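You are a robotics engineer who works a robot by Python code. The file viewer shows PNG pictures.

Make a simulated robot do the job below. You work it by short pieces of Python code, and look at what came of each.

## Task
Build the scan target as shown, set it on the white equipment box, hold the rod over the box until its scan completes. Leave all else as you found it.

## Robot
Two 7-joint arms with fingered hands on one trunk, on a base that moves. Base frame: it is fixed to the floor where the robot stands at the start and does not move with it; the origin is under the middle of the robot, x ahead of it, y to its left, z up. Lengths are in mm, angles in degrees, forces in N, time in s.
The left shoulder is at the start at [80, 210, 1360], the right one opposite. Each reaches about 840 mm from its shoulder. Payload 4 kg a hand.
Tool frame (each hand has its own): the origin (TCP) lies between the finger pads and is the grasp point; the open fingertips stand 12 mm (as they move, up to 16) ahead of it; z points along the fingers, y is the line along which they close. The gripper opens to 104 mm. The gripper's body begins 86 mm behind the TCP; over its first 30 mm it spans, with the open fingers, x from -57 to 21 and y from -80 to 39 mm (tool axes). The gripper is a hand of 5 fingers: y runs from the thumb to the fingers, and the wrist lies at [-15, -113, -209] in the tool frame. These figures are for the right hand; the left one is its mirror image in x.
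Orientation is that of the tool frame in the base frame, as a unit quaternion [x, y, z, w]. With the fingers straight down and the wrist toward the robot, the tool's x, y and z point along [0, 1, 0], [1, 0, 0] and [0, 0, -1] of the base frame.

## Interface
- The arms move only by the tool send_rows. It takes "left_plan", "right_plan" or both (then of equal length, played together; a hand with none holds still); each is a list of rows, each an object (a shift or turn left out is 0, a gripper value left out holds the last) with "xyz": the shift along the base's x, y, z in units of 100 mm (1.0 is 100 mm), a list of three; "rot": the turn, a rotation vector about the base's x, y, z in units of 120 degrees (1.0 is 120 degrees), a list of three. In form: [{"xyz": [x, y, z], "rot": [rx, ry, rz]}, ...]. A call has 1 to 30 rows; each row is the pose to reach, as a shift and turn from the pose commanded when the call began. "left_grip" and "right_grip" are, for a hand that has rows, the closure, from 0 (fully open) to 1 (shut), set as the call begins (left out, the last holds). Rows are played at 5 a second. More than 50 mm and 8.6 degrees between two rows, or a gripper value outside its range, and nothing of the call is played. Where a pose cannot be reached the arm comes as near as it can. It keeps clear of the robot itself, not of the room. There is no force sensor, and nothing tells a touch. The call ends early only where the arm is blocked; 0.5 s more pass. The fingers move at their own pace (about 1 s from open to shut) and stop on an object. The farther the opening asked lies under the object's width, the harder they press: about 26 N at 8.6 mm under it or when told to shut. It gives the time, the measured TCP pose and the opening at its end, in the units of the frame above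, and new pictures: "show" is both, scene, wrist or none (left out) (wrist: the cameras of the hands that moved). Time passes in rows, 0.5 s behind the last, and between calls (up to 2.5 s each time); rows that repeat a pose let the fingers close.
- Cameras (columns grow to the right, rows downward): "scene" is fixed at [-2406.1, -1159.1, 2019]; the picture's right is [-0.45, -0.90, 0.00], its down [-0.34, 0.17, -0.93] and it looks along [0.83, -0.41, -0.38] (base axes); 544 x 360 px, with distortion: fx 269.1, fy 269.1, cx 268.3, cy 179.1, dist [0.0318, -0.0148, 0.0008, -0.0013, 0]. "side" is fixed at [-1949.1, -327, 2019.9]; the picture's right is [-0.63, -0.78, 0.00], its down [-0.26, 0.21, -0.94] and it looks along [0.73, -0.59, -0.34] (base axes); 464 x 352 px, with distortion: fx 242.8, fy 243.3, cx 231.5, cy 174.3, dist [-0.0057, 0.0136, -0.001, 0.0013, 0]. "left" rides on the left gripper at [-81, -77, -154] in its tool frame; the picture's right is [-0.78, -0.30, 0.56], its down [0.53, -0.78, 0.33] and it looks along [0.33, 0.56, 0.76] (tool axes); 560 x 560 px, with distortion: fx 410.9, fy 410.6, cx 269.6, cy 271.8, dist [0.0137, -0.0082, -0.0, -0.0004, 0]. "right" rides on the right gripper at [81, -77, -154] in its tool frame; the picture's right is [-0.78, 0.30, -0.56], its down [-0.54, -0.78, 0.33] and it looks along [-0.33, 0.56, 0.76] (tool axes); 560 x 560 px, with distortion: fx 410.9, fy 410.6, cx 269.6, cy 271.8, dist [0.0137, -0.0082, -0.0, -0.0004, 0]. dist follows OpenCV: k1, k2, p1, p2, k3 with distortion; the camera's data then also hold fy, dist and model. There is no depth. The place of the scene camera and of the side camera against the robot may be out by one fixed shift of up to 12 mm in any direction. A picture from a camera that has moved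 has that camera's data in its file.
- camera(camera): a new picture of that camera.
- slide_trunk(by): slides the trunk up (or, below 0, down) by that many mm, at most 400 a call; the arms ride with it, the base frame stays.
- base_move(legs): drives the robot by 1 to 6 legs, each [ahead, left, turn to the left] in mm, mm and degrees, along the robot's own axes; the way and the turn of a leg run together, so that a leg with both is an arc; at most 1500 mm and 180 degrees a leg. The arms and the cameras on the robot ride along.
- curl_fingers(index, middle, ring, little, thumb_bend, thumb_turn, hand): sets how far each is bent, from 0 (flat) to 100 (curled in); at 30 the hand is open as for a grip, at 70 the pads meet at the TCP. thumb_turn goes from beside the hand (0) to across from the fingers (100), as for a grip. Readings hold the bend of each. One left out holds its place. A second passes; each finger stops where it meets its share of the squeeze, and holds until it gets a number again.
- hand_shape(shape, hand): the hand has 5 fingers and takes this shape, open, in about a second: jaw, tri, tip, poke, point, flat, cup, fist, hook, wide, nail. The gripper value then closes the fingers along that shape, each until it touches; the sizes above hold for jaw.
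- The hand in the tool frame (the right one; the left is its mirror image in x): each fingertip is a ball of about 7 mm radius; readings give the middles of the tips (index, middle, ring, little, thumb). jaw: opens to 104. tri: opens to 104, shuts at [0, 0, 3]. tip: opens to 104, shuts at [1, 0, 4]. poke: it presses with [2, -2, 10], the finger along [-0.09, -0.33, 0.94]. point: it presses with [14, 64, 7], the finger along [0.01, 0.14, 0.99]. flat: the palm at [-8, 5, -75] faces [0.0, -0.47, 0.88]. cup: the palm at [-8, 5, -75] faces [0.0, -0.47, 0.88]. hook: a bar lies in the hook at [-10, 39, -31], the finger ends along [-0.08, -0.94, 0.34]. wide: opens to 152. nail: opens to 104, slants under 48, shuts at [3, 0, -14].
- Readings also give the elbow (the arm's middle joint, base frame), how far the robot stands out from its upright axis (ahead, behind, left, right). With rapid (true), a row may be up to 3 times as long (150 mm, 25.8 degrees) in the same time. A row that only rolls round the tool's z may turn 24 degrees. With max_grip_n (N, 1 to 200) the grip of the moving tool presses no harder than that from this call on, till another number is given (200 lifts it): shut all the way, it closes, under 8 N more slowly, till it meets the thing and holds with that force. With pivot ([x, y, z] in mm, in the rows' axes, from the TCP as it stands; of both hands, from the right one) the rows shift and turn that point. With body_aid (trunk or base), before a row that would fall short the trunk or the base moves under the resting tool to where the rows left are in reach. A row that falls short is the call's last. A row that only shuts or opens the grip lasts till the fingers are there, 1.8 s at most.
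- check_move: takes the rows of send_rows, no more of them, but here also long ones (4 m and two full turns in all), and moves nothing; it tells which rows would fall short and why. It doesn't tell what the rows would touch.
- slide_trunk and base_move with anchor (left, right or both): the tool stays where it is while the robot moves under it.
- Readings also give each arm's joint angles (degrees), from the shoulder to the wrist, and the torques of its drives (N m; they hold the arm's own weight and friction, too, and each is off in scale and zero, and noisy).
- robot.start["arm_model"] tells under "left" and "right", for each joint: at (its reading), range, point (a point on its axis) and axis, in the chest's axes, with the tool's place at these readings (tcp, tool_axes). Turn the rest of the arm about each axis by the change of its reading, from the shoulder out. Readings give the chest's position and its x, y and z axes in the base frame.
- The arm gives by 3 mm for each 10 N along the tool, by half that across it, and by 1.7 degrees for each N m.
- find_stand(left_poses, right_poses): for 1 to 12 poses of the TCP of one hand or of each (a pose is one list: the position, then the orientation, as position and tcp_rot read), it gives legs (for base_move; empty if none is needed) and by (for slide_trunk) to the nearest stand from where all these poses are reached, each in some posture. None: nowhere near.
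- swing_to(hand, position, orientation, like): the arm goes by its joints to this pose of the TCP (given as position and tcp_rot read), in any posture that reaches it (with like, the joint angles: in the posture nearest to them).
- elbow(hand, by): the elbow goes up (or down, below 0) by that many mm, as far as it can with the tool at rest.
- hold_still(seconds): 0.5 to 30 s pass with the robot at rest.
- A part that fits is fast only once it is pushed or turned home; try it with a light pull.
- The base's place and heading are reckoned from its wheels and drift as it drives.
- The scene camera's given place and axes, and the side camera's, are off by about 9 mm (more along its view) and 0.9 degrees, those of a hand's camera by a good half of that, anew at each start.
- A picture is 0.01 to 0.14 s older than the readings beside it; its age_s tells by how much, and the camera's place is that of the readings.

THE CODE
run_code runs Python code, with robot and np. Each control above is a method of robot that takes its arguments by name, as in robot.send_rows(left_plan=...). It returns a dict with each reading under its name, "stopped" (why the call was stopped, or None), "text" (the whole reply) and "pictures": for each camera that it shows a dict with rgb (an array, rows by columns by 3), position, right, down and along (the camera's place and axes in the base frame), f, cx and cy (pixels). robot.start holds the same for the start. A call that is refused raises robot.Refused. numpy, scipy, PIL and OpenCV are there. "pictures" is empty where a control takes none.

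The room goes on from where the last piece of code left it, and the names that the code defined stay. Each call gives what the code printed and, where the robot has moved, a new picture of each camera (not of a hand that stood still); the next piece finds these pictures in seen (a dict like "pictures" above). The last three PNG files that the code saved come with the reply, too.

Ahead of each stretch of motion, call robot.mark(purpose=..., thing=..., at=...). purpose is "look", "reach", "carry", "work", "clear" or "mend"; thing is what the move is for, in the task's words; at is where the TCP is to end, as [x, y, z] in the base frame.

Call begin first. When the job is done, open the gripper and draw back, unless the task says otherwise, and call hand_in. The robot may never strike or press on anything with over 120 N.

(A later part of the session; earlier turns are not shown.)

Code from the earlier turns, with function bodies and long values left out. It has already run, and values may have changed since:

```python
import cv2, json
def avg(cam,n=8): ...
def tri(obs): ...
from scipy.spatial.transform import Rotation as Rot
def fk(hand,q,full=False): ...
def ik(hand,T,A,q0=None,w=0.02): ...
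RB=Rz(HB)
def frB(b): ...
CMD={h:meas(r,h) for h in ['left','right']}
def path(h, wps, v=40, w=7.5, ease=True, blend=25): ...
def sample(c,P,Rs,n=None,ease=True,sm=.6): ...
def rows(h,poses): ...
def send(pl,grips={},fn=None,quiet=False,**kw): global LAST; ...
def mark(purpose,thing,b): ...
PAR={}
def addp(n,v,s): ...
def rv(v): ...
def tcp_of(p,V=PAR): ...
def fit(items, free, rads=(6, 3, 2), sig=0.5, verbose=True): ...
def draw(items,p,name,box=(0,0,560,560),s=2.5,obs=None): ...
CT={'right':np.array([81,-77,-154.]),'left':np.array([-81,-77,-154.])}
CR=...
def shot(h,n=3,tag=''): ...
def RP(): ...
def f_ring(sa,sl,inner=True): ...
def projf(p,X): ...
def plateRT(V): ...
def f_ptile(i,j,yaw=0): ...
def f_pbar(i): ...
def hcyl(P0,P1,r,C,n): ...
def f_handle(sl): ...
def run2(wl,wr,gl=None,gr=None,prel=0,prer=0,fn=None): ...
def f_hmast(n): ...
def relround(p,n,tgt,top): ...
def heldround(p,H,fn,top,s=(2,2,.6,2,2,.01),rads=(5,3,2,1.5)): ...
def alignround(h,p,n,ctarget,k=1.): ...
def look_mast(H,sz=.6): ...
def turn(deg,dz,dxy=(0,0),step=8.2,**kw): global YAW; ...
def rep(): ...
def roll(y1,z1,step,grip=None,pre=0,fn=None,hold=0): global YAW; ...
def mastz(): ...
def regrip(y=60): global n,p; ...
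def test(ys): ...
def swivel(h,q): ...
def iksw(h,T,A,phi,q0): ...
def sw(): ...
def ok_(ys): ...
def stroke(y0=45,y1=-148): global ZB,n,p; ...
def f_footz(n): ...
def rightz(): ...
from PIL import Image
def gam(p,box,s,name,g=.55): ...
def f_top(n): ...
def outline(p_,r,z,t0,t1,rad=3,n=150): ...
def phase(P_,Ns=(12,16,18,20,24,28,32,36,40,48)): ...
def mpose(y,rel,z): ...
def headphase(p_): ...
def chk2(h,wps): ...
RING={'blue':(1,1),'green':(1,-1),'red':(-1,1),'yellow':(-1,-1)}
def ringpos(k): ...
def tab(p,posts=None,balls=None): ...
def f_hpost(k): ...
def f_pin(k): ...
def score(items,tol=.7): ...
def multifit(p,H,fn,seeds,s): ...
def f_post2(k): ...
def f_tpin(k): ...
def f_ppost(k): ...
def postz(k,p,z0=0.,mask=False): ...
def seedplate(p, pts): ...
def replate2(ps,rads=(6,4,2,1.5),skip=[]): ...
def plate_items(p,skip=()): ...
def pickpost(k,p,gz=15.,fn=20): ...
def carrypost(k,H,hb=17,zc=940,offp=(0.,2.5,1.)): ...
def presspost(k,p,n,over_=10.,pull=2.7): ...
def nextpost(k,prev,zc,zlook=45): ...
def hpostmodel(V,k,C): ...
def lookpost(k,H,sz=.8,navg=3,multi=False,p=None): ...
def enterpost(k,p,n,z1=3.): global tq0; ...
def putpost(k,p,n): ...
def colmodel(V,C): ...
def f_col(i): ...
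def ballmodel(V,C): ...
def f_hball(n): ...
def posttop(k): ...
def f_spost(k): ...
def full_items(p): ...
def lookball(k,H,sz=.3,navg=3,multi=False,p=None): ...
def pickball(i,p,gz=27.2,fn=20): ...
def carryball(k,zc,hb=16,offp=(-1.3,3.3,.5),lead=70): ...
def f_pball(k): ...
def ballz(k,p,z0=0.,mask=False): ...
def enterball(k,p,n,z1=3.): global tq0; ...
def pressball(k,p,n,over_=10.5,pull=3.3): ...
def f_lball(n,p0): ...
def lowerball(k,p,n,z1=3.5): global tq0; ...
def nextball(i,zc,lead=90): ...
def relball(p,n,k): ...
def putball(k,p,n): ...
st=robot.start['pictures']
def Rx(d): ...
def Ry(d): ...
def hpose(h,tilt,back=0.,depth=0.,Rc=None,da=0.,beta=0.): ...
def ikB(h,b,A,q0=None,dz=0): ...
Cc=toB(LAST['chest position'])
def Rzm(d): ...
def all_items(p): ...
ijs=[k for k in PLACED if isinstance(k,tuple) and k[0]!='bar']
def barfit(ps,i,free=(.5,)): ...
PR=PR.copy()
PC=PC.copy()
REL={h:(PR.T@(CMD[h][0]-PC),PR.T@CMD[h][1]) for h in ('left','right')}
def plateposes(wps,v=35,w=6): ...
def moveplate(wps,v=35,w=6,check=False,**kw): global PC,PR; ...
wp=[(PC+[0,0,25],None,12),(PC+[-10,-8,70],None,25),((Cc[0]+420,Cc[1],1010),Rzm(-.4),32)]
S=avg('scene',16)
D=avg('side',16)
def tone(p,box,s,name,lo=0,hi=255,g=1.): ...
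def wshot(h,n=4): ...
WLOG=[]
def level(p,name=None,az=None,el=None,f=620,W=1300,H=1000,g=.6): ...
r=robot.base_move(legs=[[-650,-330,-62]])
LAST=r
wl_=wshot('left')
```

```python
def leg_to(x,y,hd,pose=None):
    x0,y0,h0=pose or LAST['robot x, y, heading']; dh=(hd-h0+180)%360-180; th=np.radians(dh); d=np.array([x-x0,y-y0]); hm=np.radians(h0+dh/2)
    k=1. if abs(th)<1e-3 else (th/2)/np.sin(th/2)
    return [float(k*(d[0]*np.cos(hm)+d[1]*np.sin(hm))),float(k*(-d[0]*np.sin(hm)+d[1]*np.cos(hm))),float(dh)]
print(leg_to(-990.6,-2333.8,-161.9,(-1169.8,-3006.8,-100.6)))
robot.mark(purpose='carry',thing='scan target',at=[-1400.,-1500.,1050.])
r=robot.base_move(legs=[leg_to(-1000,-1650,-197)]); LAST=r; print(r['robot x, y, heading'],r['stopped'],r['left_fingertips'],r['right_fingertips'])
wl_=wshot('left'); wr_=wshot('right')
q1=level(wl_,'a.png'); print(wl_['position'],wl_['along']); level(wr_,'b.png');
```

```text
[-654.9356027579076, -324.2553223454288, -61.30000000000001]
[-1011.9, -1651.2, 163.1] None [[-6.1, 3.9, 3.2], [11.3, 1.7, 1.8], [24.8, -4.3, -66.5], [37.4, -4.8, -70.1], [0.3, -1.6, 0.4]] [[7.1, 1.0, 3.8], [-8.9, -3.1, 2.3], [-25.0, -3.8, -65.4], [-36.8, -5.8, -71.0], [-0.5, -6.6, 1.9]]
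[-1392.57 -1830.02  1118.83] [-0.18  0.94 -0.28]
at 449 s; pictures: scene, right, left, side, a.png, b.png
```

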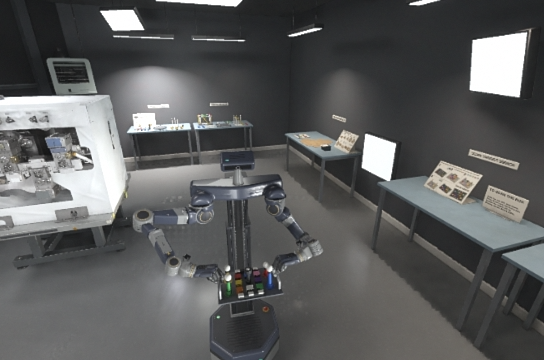

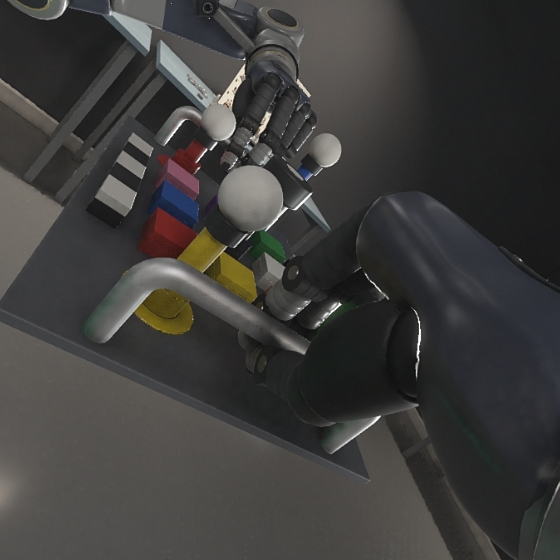

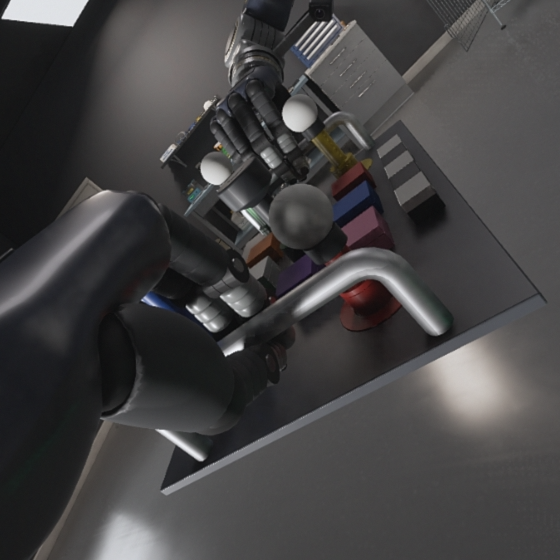

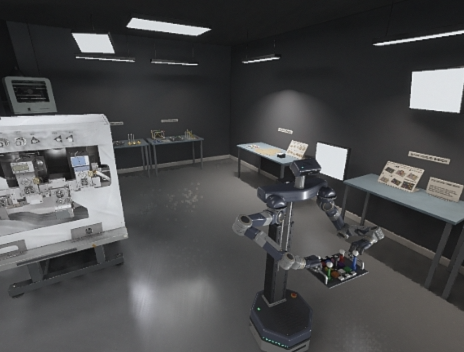

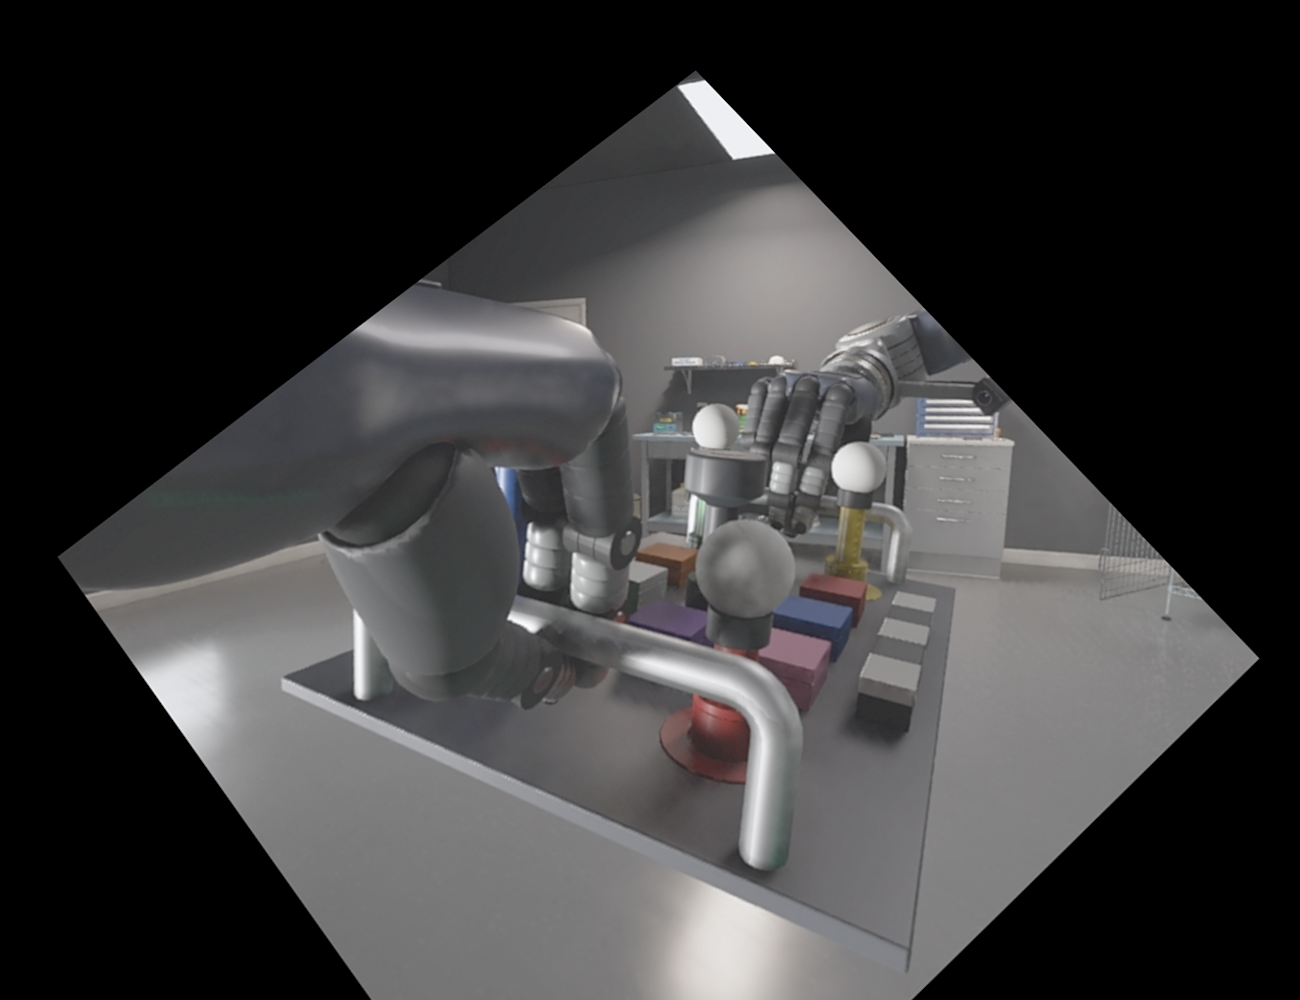

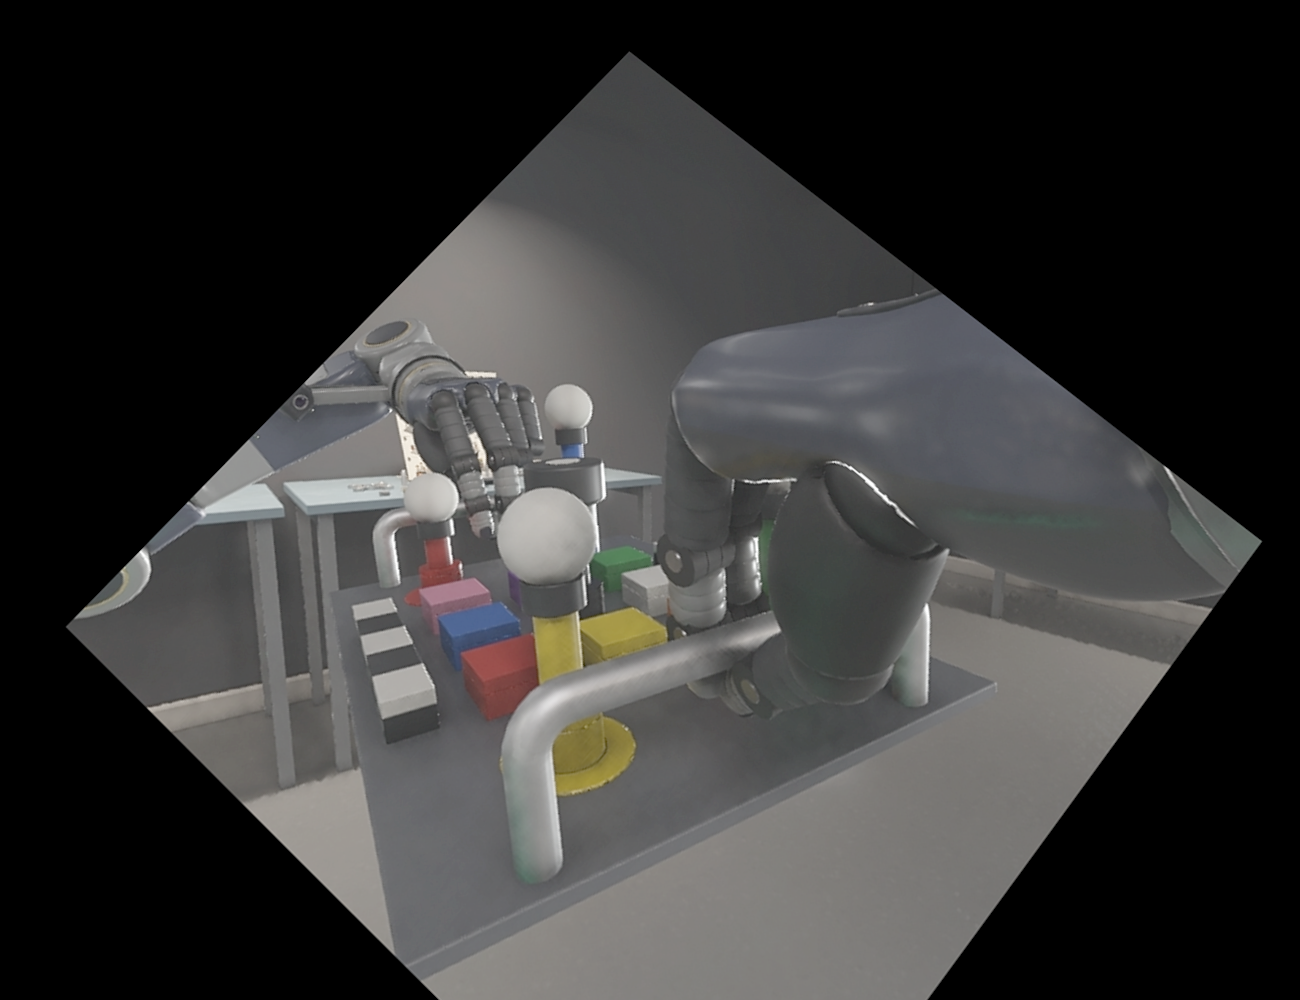

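```python
robot.mark(purpose='carry',thing='scan target',at=[-1100.,-650.,1050.])
r=robot.base_move(legs=[leg_to(-900,-1000,122)]); LAST=r; print(r['robot x, y, heading'],r['stopped'],r['left_fingertips'],r['right_fingertips'])
wl_=wshot('left',8); wr_=wshot('right')
q1=level(wl_,'a.png'); print(wl_['position'],wl_['along']); level(wr_,'b.png');
```

```text
[-902.0, -1013.9, 121.8] None [[-8.3, 5.0, 4.8], [10.5, -0.5, 2.5], [24.8, -4.3, -66.5], [37.4, -4.8, -70.1], [-1.8, -2.2, 1.2]] [[7.1, 1.0, 3.8], [-8.9, -3.1, 2.3], [-25.0, -3.8, -65.4], [-36.8, -5.8, -71.0], [-0.5, -6.6, 1.9]]
[-1297.97  -887.07  1119.23] [ 0.49  0.83 -0.29]
at 454 s; pictures: scene, right, left, side, a.png, b.png
```

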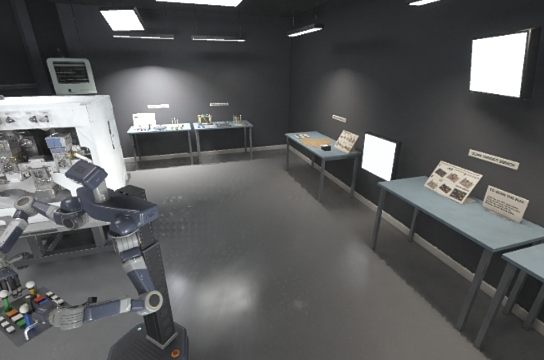

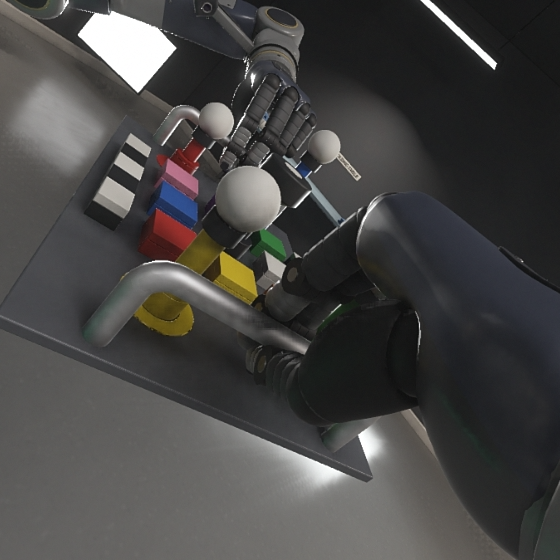

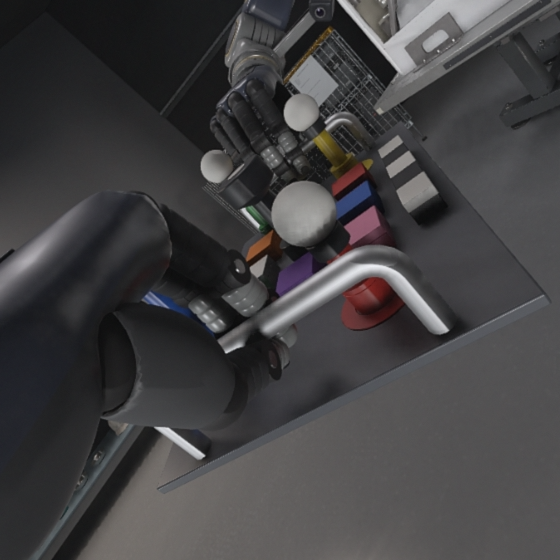

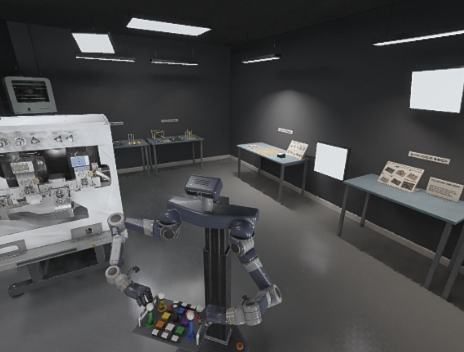

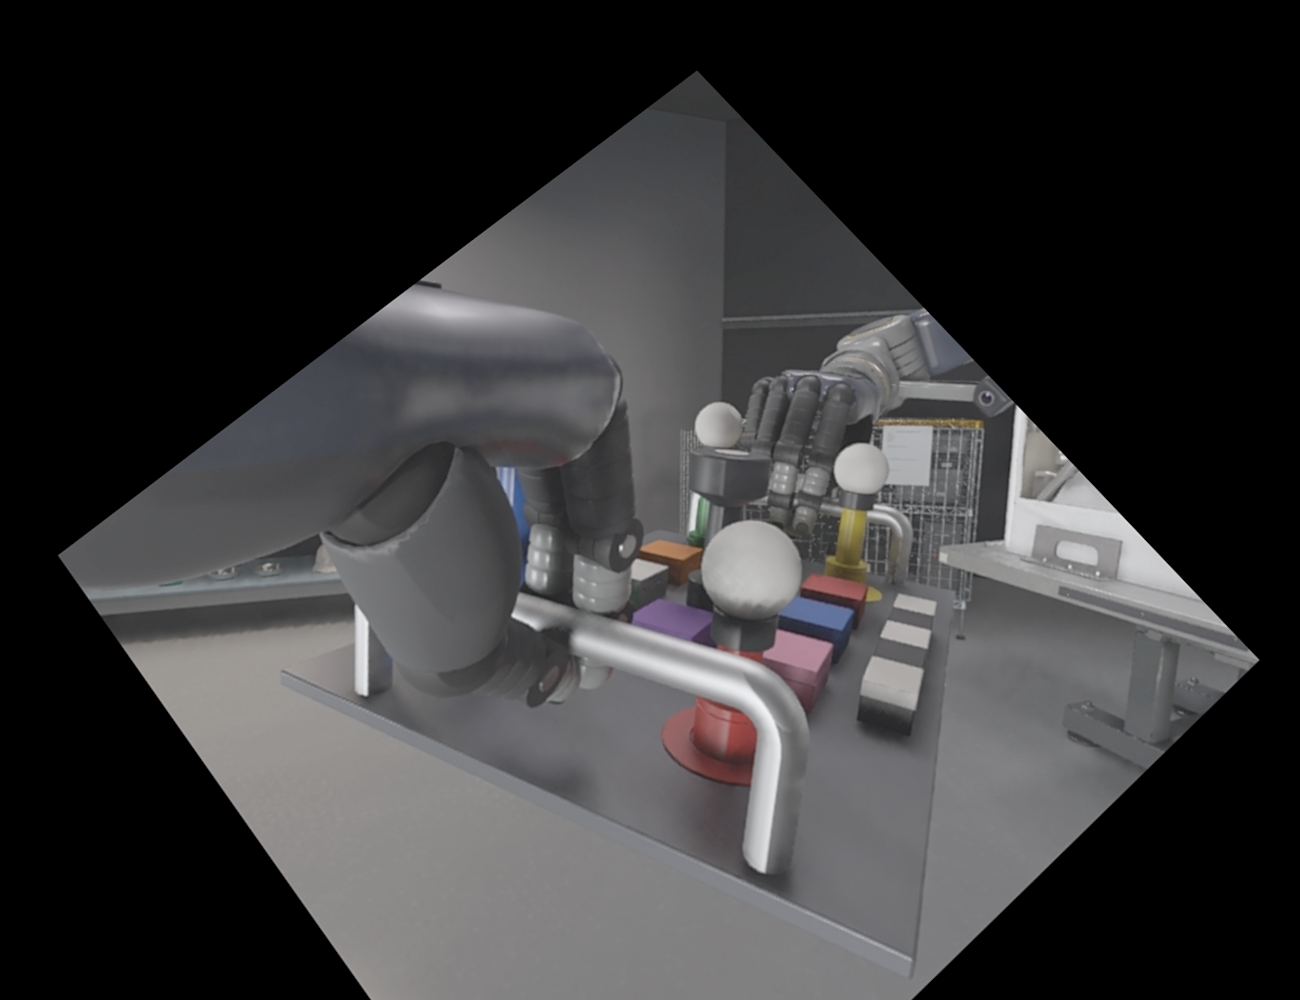

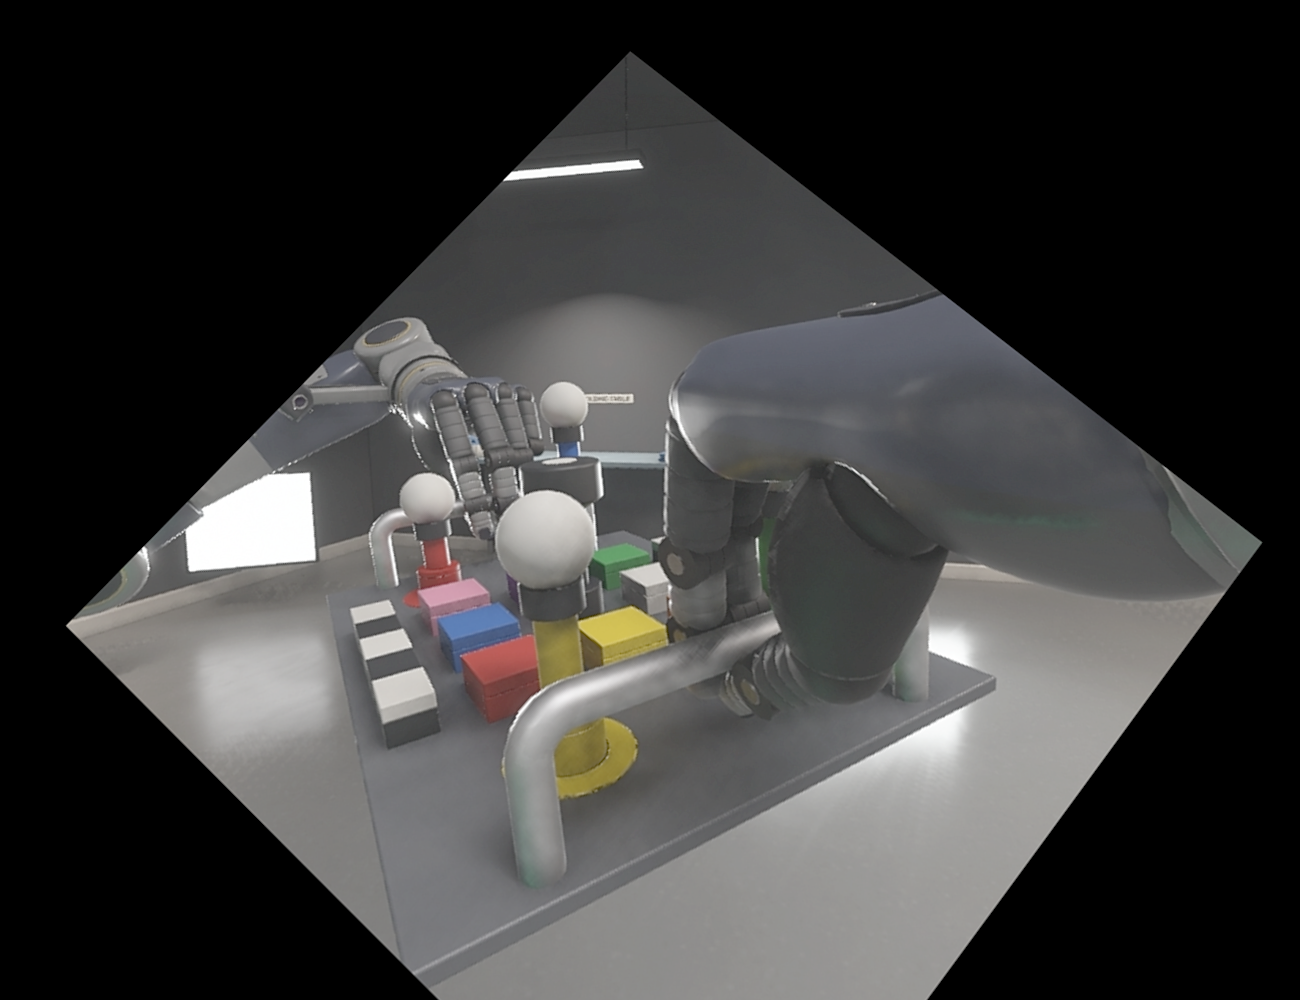

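```python
S2=avg('scene',12); D2=avg('side',12)
# world pose of the held plate from the readings
def plateW(r):
    out=[]
    for h in ('left','right'):
        T=np.array(r[h+'_position']); A=Rot.from_quat(r[h+'_tcp_rot']).as_matrix(); R=A@REL[h][1].T; out.append((T-R@REL[h][0],R))
    return (out[0][0]+out[1][0])/2, Rot.from_matrix([o[1] for o in out]).mean().as_matrix()
def ballsW(c,R): return {k:c+R@np.array([RING[k][0]*45,RING[k][1]*98,PAR['ph_'+k][0]+23]) for k in RING}
c2,R2=plateW(LAST); B2=ballsW(c2,R2); B1=ballsW(frB(PC),RB@PR)
def mk(p,Bs,box,s):
    im=tone(p,box,s,None,g=.8).copy()
    for k,X in Bs.items():
        u=projf(p,np.array([X]))[0]; cv2.circle(im,(int((u[0]+.5-box[0])*s),int((u[1]+.5-box[1])*s)),5,(255,0,255),1); print(k,u.round(1),end='; ')
    print(); return im
ims=[mk(S2,B2,(0,260,80,340),8),mk(D2,B2,(130,272,210,352),8),mk(S,B1,(400,150,480,230),8),mk(D,B1,(365,140,445,220),8)]
Image.fromarray(np.vstack([np.hstack(ims[:2]),np.hstack(ims[2:])])).save('a.png')
```

```text
blue [ 30.  309.3]; green [ 12.9 292.6]; red [ 58.7 302.4]; yellow [ 38.4 282.5]; 
blue [186.9 313.8]; green [149.2 303.4]; red [197.3 304.7]; yellow [161.4 291. ]; 
blue [445.4 181.9]; green [466.2 192.8]; red [435.6 187.8]; yellow [456.7 195.8]; 
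blue [403.9 171.1]; green [423.3 177.7]; red [398.3 176.1]; yellow [418.3 180.5]; 
at 454 s; pictures: a.png
```

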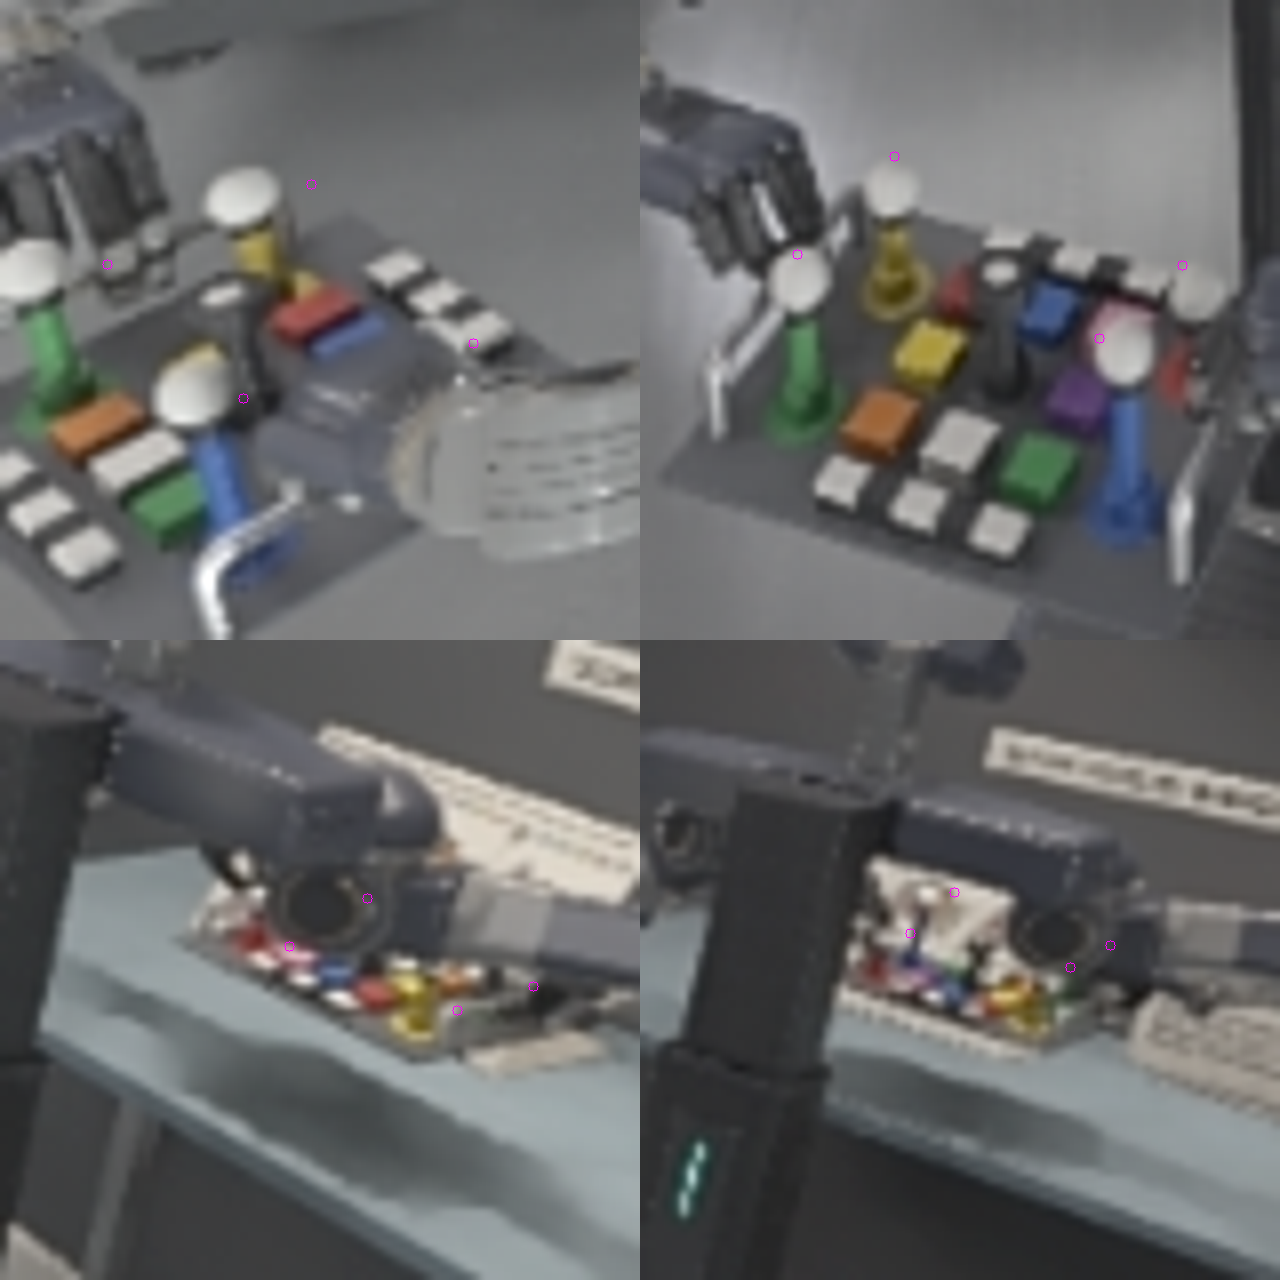

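```python
def sp(x,y): return ((x+.5)/5.5-.5,(y+.5)/5.5-.5+40)
def dp(x,y): return ((x+.5)/5.5-.5,(y+.5)/5.5-.5+65)
MP={'topFR':((472,360),(600,323)),'topBR':((603,304),(570,270)),'shelfFR':((606,1005),(700,946)),'faceBR':((617,950),(686,890)),'orange':((411,1036),(516,992)),'footL':((110,1258),(88,1275)),'footR':((665,1160),(660,1102)),'blueTL':((249,541),(391,508)),'gold':((76,655),(200,636)),'openTR':((414,480),(539,441)),'tri':((52,437),(190,412)),'dark':((12,316),(-22,293))}
for k,(a,b) in MP.items():
    X,e=tri([(S,*sp(*a)),(D,*dp(*b))]); print(k,X.round(),e)
r0=robot.start; print(r0['right_position'],r0['right_elbow'],r0['right_joint angles'])
Rc=np.array(r0['chest axes']).T; T_,A_,P_=fk('right',r0['right_joint angles'],True); PW=P_@Rc.T+np.array(r0['chest position']); print(PW.round())
Bs={str(i):PW[i] for i in range(7)}; Bs['tcp']=np.array(r0['right_position'])
ims=[mk(st['scene'],Bs,(0,110,100,190),7),mk(st['side'],Bs,(10,135,110,215),7)]
Image.fromarray(np.hstack(ims)).save('a.png')
```

```text
topFR [ 362. -837. 1725.] [[0.1, 0.7], [-0.1, -0.7]]
topBR [1203. -983. 1731.] [[0.1, 0.9], [-0.1, -0.8]]
shelfFR [ 262. -806.  653.] [[-0.2, 1.0], [0.0, -1.0]]
faceBR [ 393. -827.  693.] [[-0.1, 0.8], [0.0, -0.7]]
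orange [ 314. -522.  650.] [[-0.1, 0.5], [0.0, -0.4]]
footL [893. 172.  24.] [[0.1, -0.1], [-0.0, 0.2]]
footR [ 744. -777.   12.] [[-0.2, 1.0], [0.1, -1.0]]
blueTL [ 350. -509. 1484.] [[0.1, 0.6], [-0.0, -0.5]]
gold [ 415. -253. 1326.] [[0.0, 0.6], [-0.0, -0.6]]
openTR [ 373. -723. 1551.] [[0.1, 0.7], [-0.1, -0.6]]
tri [ 423. -312. 1640.] [[0.1, 0.5], [-0.1, -0.5]]
dark [1210.  -81. 1744.] [[0.2, 0.7], [-0.2, -0.7]]
[425.3, -412.0, 1343.3] [179.5, -484.0, 1287.3] [68.5, 79.7, -28.9, 96.5, 69.7, -114.8, 8.6]
[[  79. -210. 1430.]
 [  79. -210. 1360.]
 [ 111. -292. 1344.]
 [ 177. -485. 1289.]
 [ 213. -454. 1375.]
 [ 308. -426. 1553.]
 [ 350. -426. 1498.]]
0 [-16.  159.4]; 1 [-12.1 168.9]; 2 [  5.8 167.9]; 3 [ 43.7 168.2]; 4 [ 36.3 157. ]; 5 [ 27.4 132.1]; 6 [ 31.3 138. ]; tcp [ 37.8 154.3]; 
0 [ 25.4 180.7]; 1 [ 28.4 190.4]; 2 [ 44. 188.]; 3 [ 75.9 185.8]; 4 [ 68.1 175.1]; 5 [ 56.7 150.7]; 6 [ 57.9 156.6]; tcp [ 59.4 172.9];
at 454 s; pictures: a.png
```

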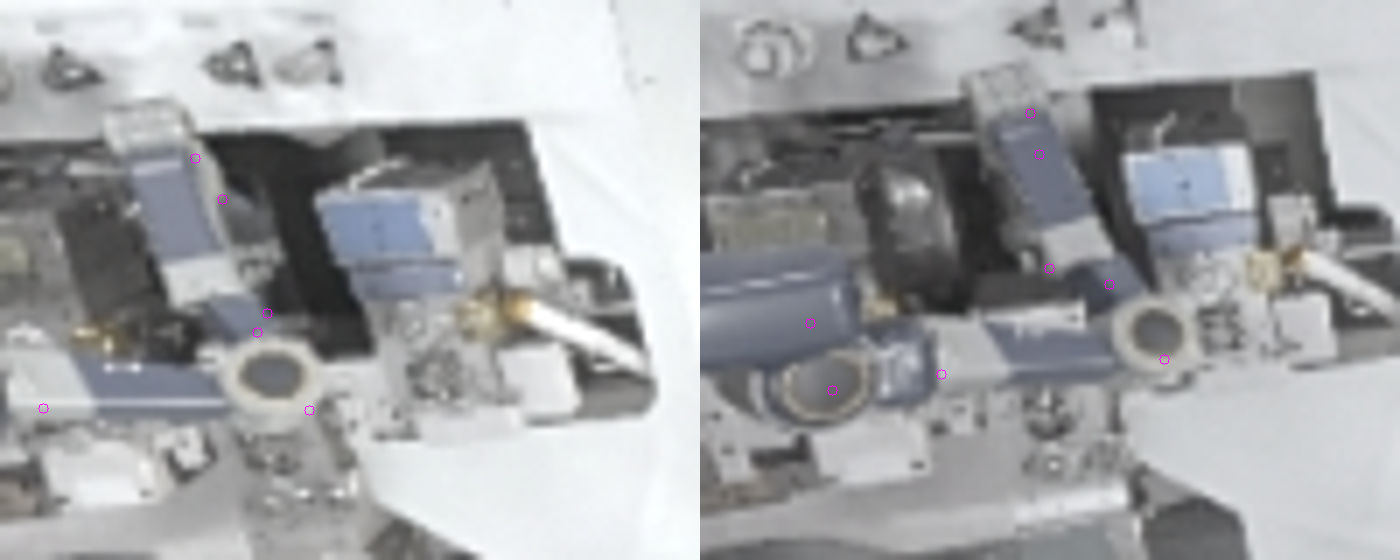

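```python
def rotcam(p,w,dp_=(0,0,0)):
    q=dict(p); R=Rot.from_rotvec(np.radians(w)).as_matrix()
    for k in ('right','down','along'): q[k]=R@np.array(p[k])
    q['position']=np.array(p['position'])+dp_; return q
def wire(im,p,pts,box,s,col=(255,0,255),closed=True):
    u=projf(p,np.array(pts,float)); u=((u+.5-box[:2])*s-.5).round().astype(np.int32); cv2.polylines(im,[u],closed,col,1,cv2.LINE_AA)
def robW(pose,P): x,y,h=pose; return np.array(P,float)@Rzm(h).T+[x,y,0]
def boxw(im,p,pose,a0,a1,l0,l1,z0,z1,box,s,col=(255,0,255)):
    c=[(a0,l0),(a1,l0),(a1,l1),(a0,l1)]
    for z in (z0,z1): wire(im,p,robW(pose,[(*k,z) for k in c]),box,s,col)
    for k in c: wire(im,p,robW(pose,[(*k,z0),(*k,z1)]),box,s,col,False)
ims=[]
for p_,pose,box,w in ((S,(-1169.8,-3006.8,-100.6),(340,110,460,330),(0,0,-.9)),(D,(-1169.8,-3006.8,-100.6),(320,110,440,330),(0,0,-.9))):
    q=rotcam(p_,w); im=tone(p_,box,5,None,g=.7).copy(); box=np.array(box)
    boxw(im,q,pose,-190,-50,-70,70,300,1250,box,5); 
    wire(im,q,robW(pose,[(270*np.cos(t),270*np.sin(t),100) for t in np.linspace(0,6.28,30)]),box,5,(0,255,0))
    wire(im,q,robW(pose,[(0,0,0),(0,0,1600)]),box,5,(255,255,0)); wire(im,q,robW(pose,[(77,-211,1248),(77,-300,1248)]),box,5,(255,255,0))
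    ims.append(im)
Image.fromarray(np.hstack(ims)).save('a.png')
```

```text
at 454 s; pictures: a.png
```

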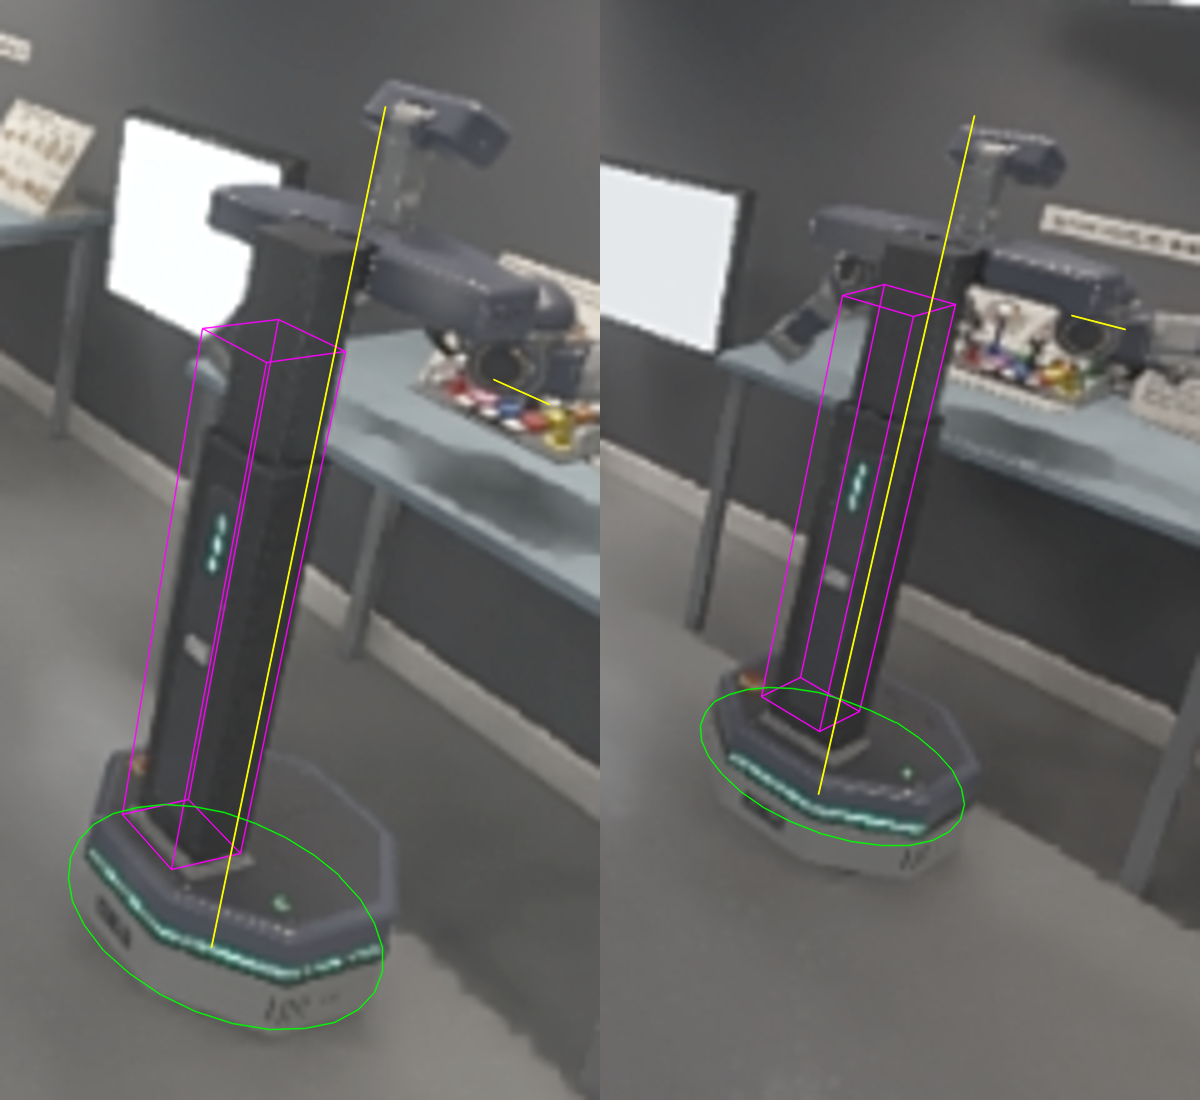

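```python
def chestpose(h,a,z,l=0,yaw=0,pitch=0,zc=1463.):
    R=Rzm(yaw)@Ry(pitch); c=np.array([a,l,z-zc]); return c+R@REL[h][0],R@REL[h][1]
def elbowpt(h,q):
    T,A,P=fk(h,q,True); return P[3]
for a,z in ((420,1225),(400,1400),(360,1600),(340,1780),(400,1780),(400,1734),(430,1760),(450,1734),(470,1734)):
    s=''
    for h in ('left','right'):
        q,e,m=ik(h,*chestpose(h,a,z),LAST[h+'_joint angles']); s+=' %s q%s err %.0f marg %.0f elbow %s'%(h[0],q.round().astype(int).tolist(),e,m,(elbowpt(h,q)+[0,0,1463]).round().tolist())
    print(a,z,s)
```

```text
420 1225  l q[68, 45, -66, 99, 109, -81, -70] err 0 marg 34 elbow [138.0, 409.0, 1245.0] r q[74, 80, -100, 98, -30, 55, 85] err 0 marg 33 elbow [141.0, -498.0, 1415.0]
400 1400  l q[58, 66, -44, 103, 120, -84, -43] err 0 marg 31 elbow [209.0, 445.0, 1328.0] r q[75, 90, -71, 102, -29, 64, 114] err 0 marg 32 elbow [138.0, -503.0, 1458.0]
360 1600  l q[45, 95, -20, 85, 126, -93, -20] err 0 marg 22 elbow [283.0, 430.0, 1472.0] r q[65, 105, -40, 85, -29, 80, 143] err 0 marg 19 elbow [189.0, -480.0, 1527.0]
340 1780  l q[29, 124, 0, 49, 108, -110, -16] err 15 marg 0 elbow [303.0, 338.0, 1615.0] r q[31, 124, 0, 48, -70, 111, 163] err 14 marg 0 elbow [300.0, -341.0, 1615.0]
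400 1780  l q[24, 124, 0, 39, 100, -111, -26] err 22 marg 0 elbow [313.0, 319.0, 1615.0] r q[26, 124, 0, 39, -79, 111, 153] err 20 marg 0 elbow [310.0, -321.0, 1615.0]
400 1734  l q[33, 120, -15, 45, 118, -105, -27] err 0 marg 4 elbow [300.0, 361.0, 1598.0] r q[42, 123, -29, 45, -44, 99, 147] err 0 marg 1 elbow [263.0, -392.0, 1612.0]
430 1760  l q[22, 124, 0, 34, 95, -112, -32] err 12 marg 0 elbow [317.0, 309.0, 1615.0] r q[23, 124, 0, 33, -84, 112, 147] err 11 marg 0 elbow [315.0, -311.0, 1615.0]
450 1734  l q[27, 124, -16, 31, 111, -108, -38] err 0 marg 0 elbow [307.0, 334.0, 1613.0] r q[31, 124, -23, 31, -60, 106, 141] err 0 marg 0 elbow [295.0, -347.0, 1617.0]
470 1734  l q[20, 124, 0, 26, 89, -112, -41] err 4 marg 0 elbow [321.0, 299.0, 1615.0] r q[21, 124, 0, 25, -90, 112, 138] err 3 marg 0 elbow [319.0, -301.0, 1615.0]
at 454 s; pictures: none, as the robot has not moved
```

```python
def plate_in_tool(h,seed=None,nav=3):
    # fit plate pose relative to this hand's tool frame from its own camera
    p=shot(h,nav); R,c=plateRT(PAR)
    if seed is None: pr_,Ar_=REL[h]; pr_=pr_+Ar_[:,2]*8
    else: pr_,Ar_=seed
    T0=c+R@pr_; A0_=R@Ar_
    p['ct']=CT[h]; p['cR']=CR[h]; p['T']=T0; p['A']=A0_; p['position']=T0+A0_@CT[h]; M=A0_@CR[h]; p['right'],p['down'],p['along']=M.T
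    it=[(p,f_ptile(*ij)) for ij in ijs]+[(p,f_pbar(i)) for i in (-1,1)]+[(p,f_pball(k)) for k in RING]+[(p,f_ring(a,b)) for a in (-1,1) for b in (-1,1)]
    nm='n%d'%p['id']; best=[]
    for d in ([0,0,0,0,0,0],[0,0,0,0,-2.5,0],[0,0,0,0,2.5,0],[0,0,3,0,-2.5,0],[0,0,-3,0,-2.5,0],[0,0,0,0,-5,0]):
        addp(nm,np.array(d,float),[4,4,4,2,2,2]); fit(it,[nm],rads=(9,6,4,2,1.5),verbose=False,sig=.4); best.append((score(it)[0],PAR[nm].copy()))
    best.sort(key=lambda x:-x[0]); PAR[nm]=best[0][1]; T,A=tcp_of(p)
    print(h,[round(b[0]) for b in best],PAR[nm].round(1)); plate_in_tool.d[h]=(it,p)
    return R.T@(T-c),R.T@A
plate_in_tool.d={}
TRUE={h:plate_in_tool(h) for h in ('left','right')}
for h in TRUE:
    s_=1 if h=='left' else -1; t,A=TRUE[h]; print(h,'tcp in plate',t.round(1),'bar in tool',(A.T@(np.array([t[0],s_*139,41.2])-t)).round(1),'rot vs cmd',Rot.from_matrix(A@REL[h][1].T).as_rotvec(degrees=True).round(1))
Image.fromarray(np.hstack([draw(*plate_in_tool.d[h],None,s=1.4) for h in TRUE])).save('a.png')
```

```text
left [150, 149, 148, 144, 143, 133] [ 1.1  1.4 -2.1 -0.4 -0.6 -0.5]
right [309, 158, 157, 156, 148, 142] [-2.8  5.5 -0.8  0.4  5.7 -1.2]
left tcp in plate [  3.  132.2  31.9] bar in tool [  2.   -0.6 -11.3] rot vs cmd [-0.3 -0.7 -0.5]
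right tcp in plate [  -1.7 -131.    31.4] bar in tool [ -1.4  -1.5 -12.5] rot vs cmd [-0.6  5.7 -1.2]
at 454 s; pictures: a.png
```

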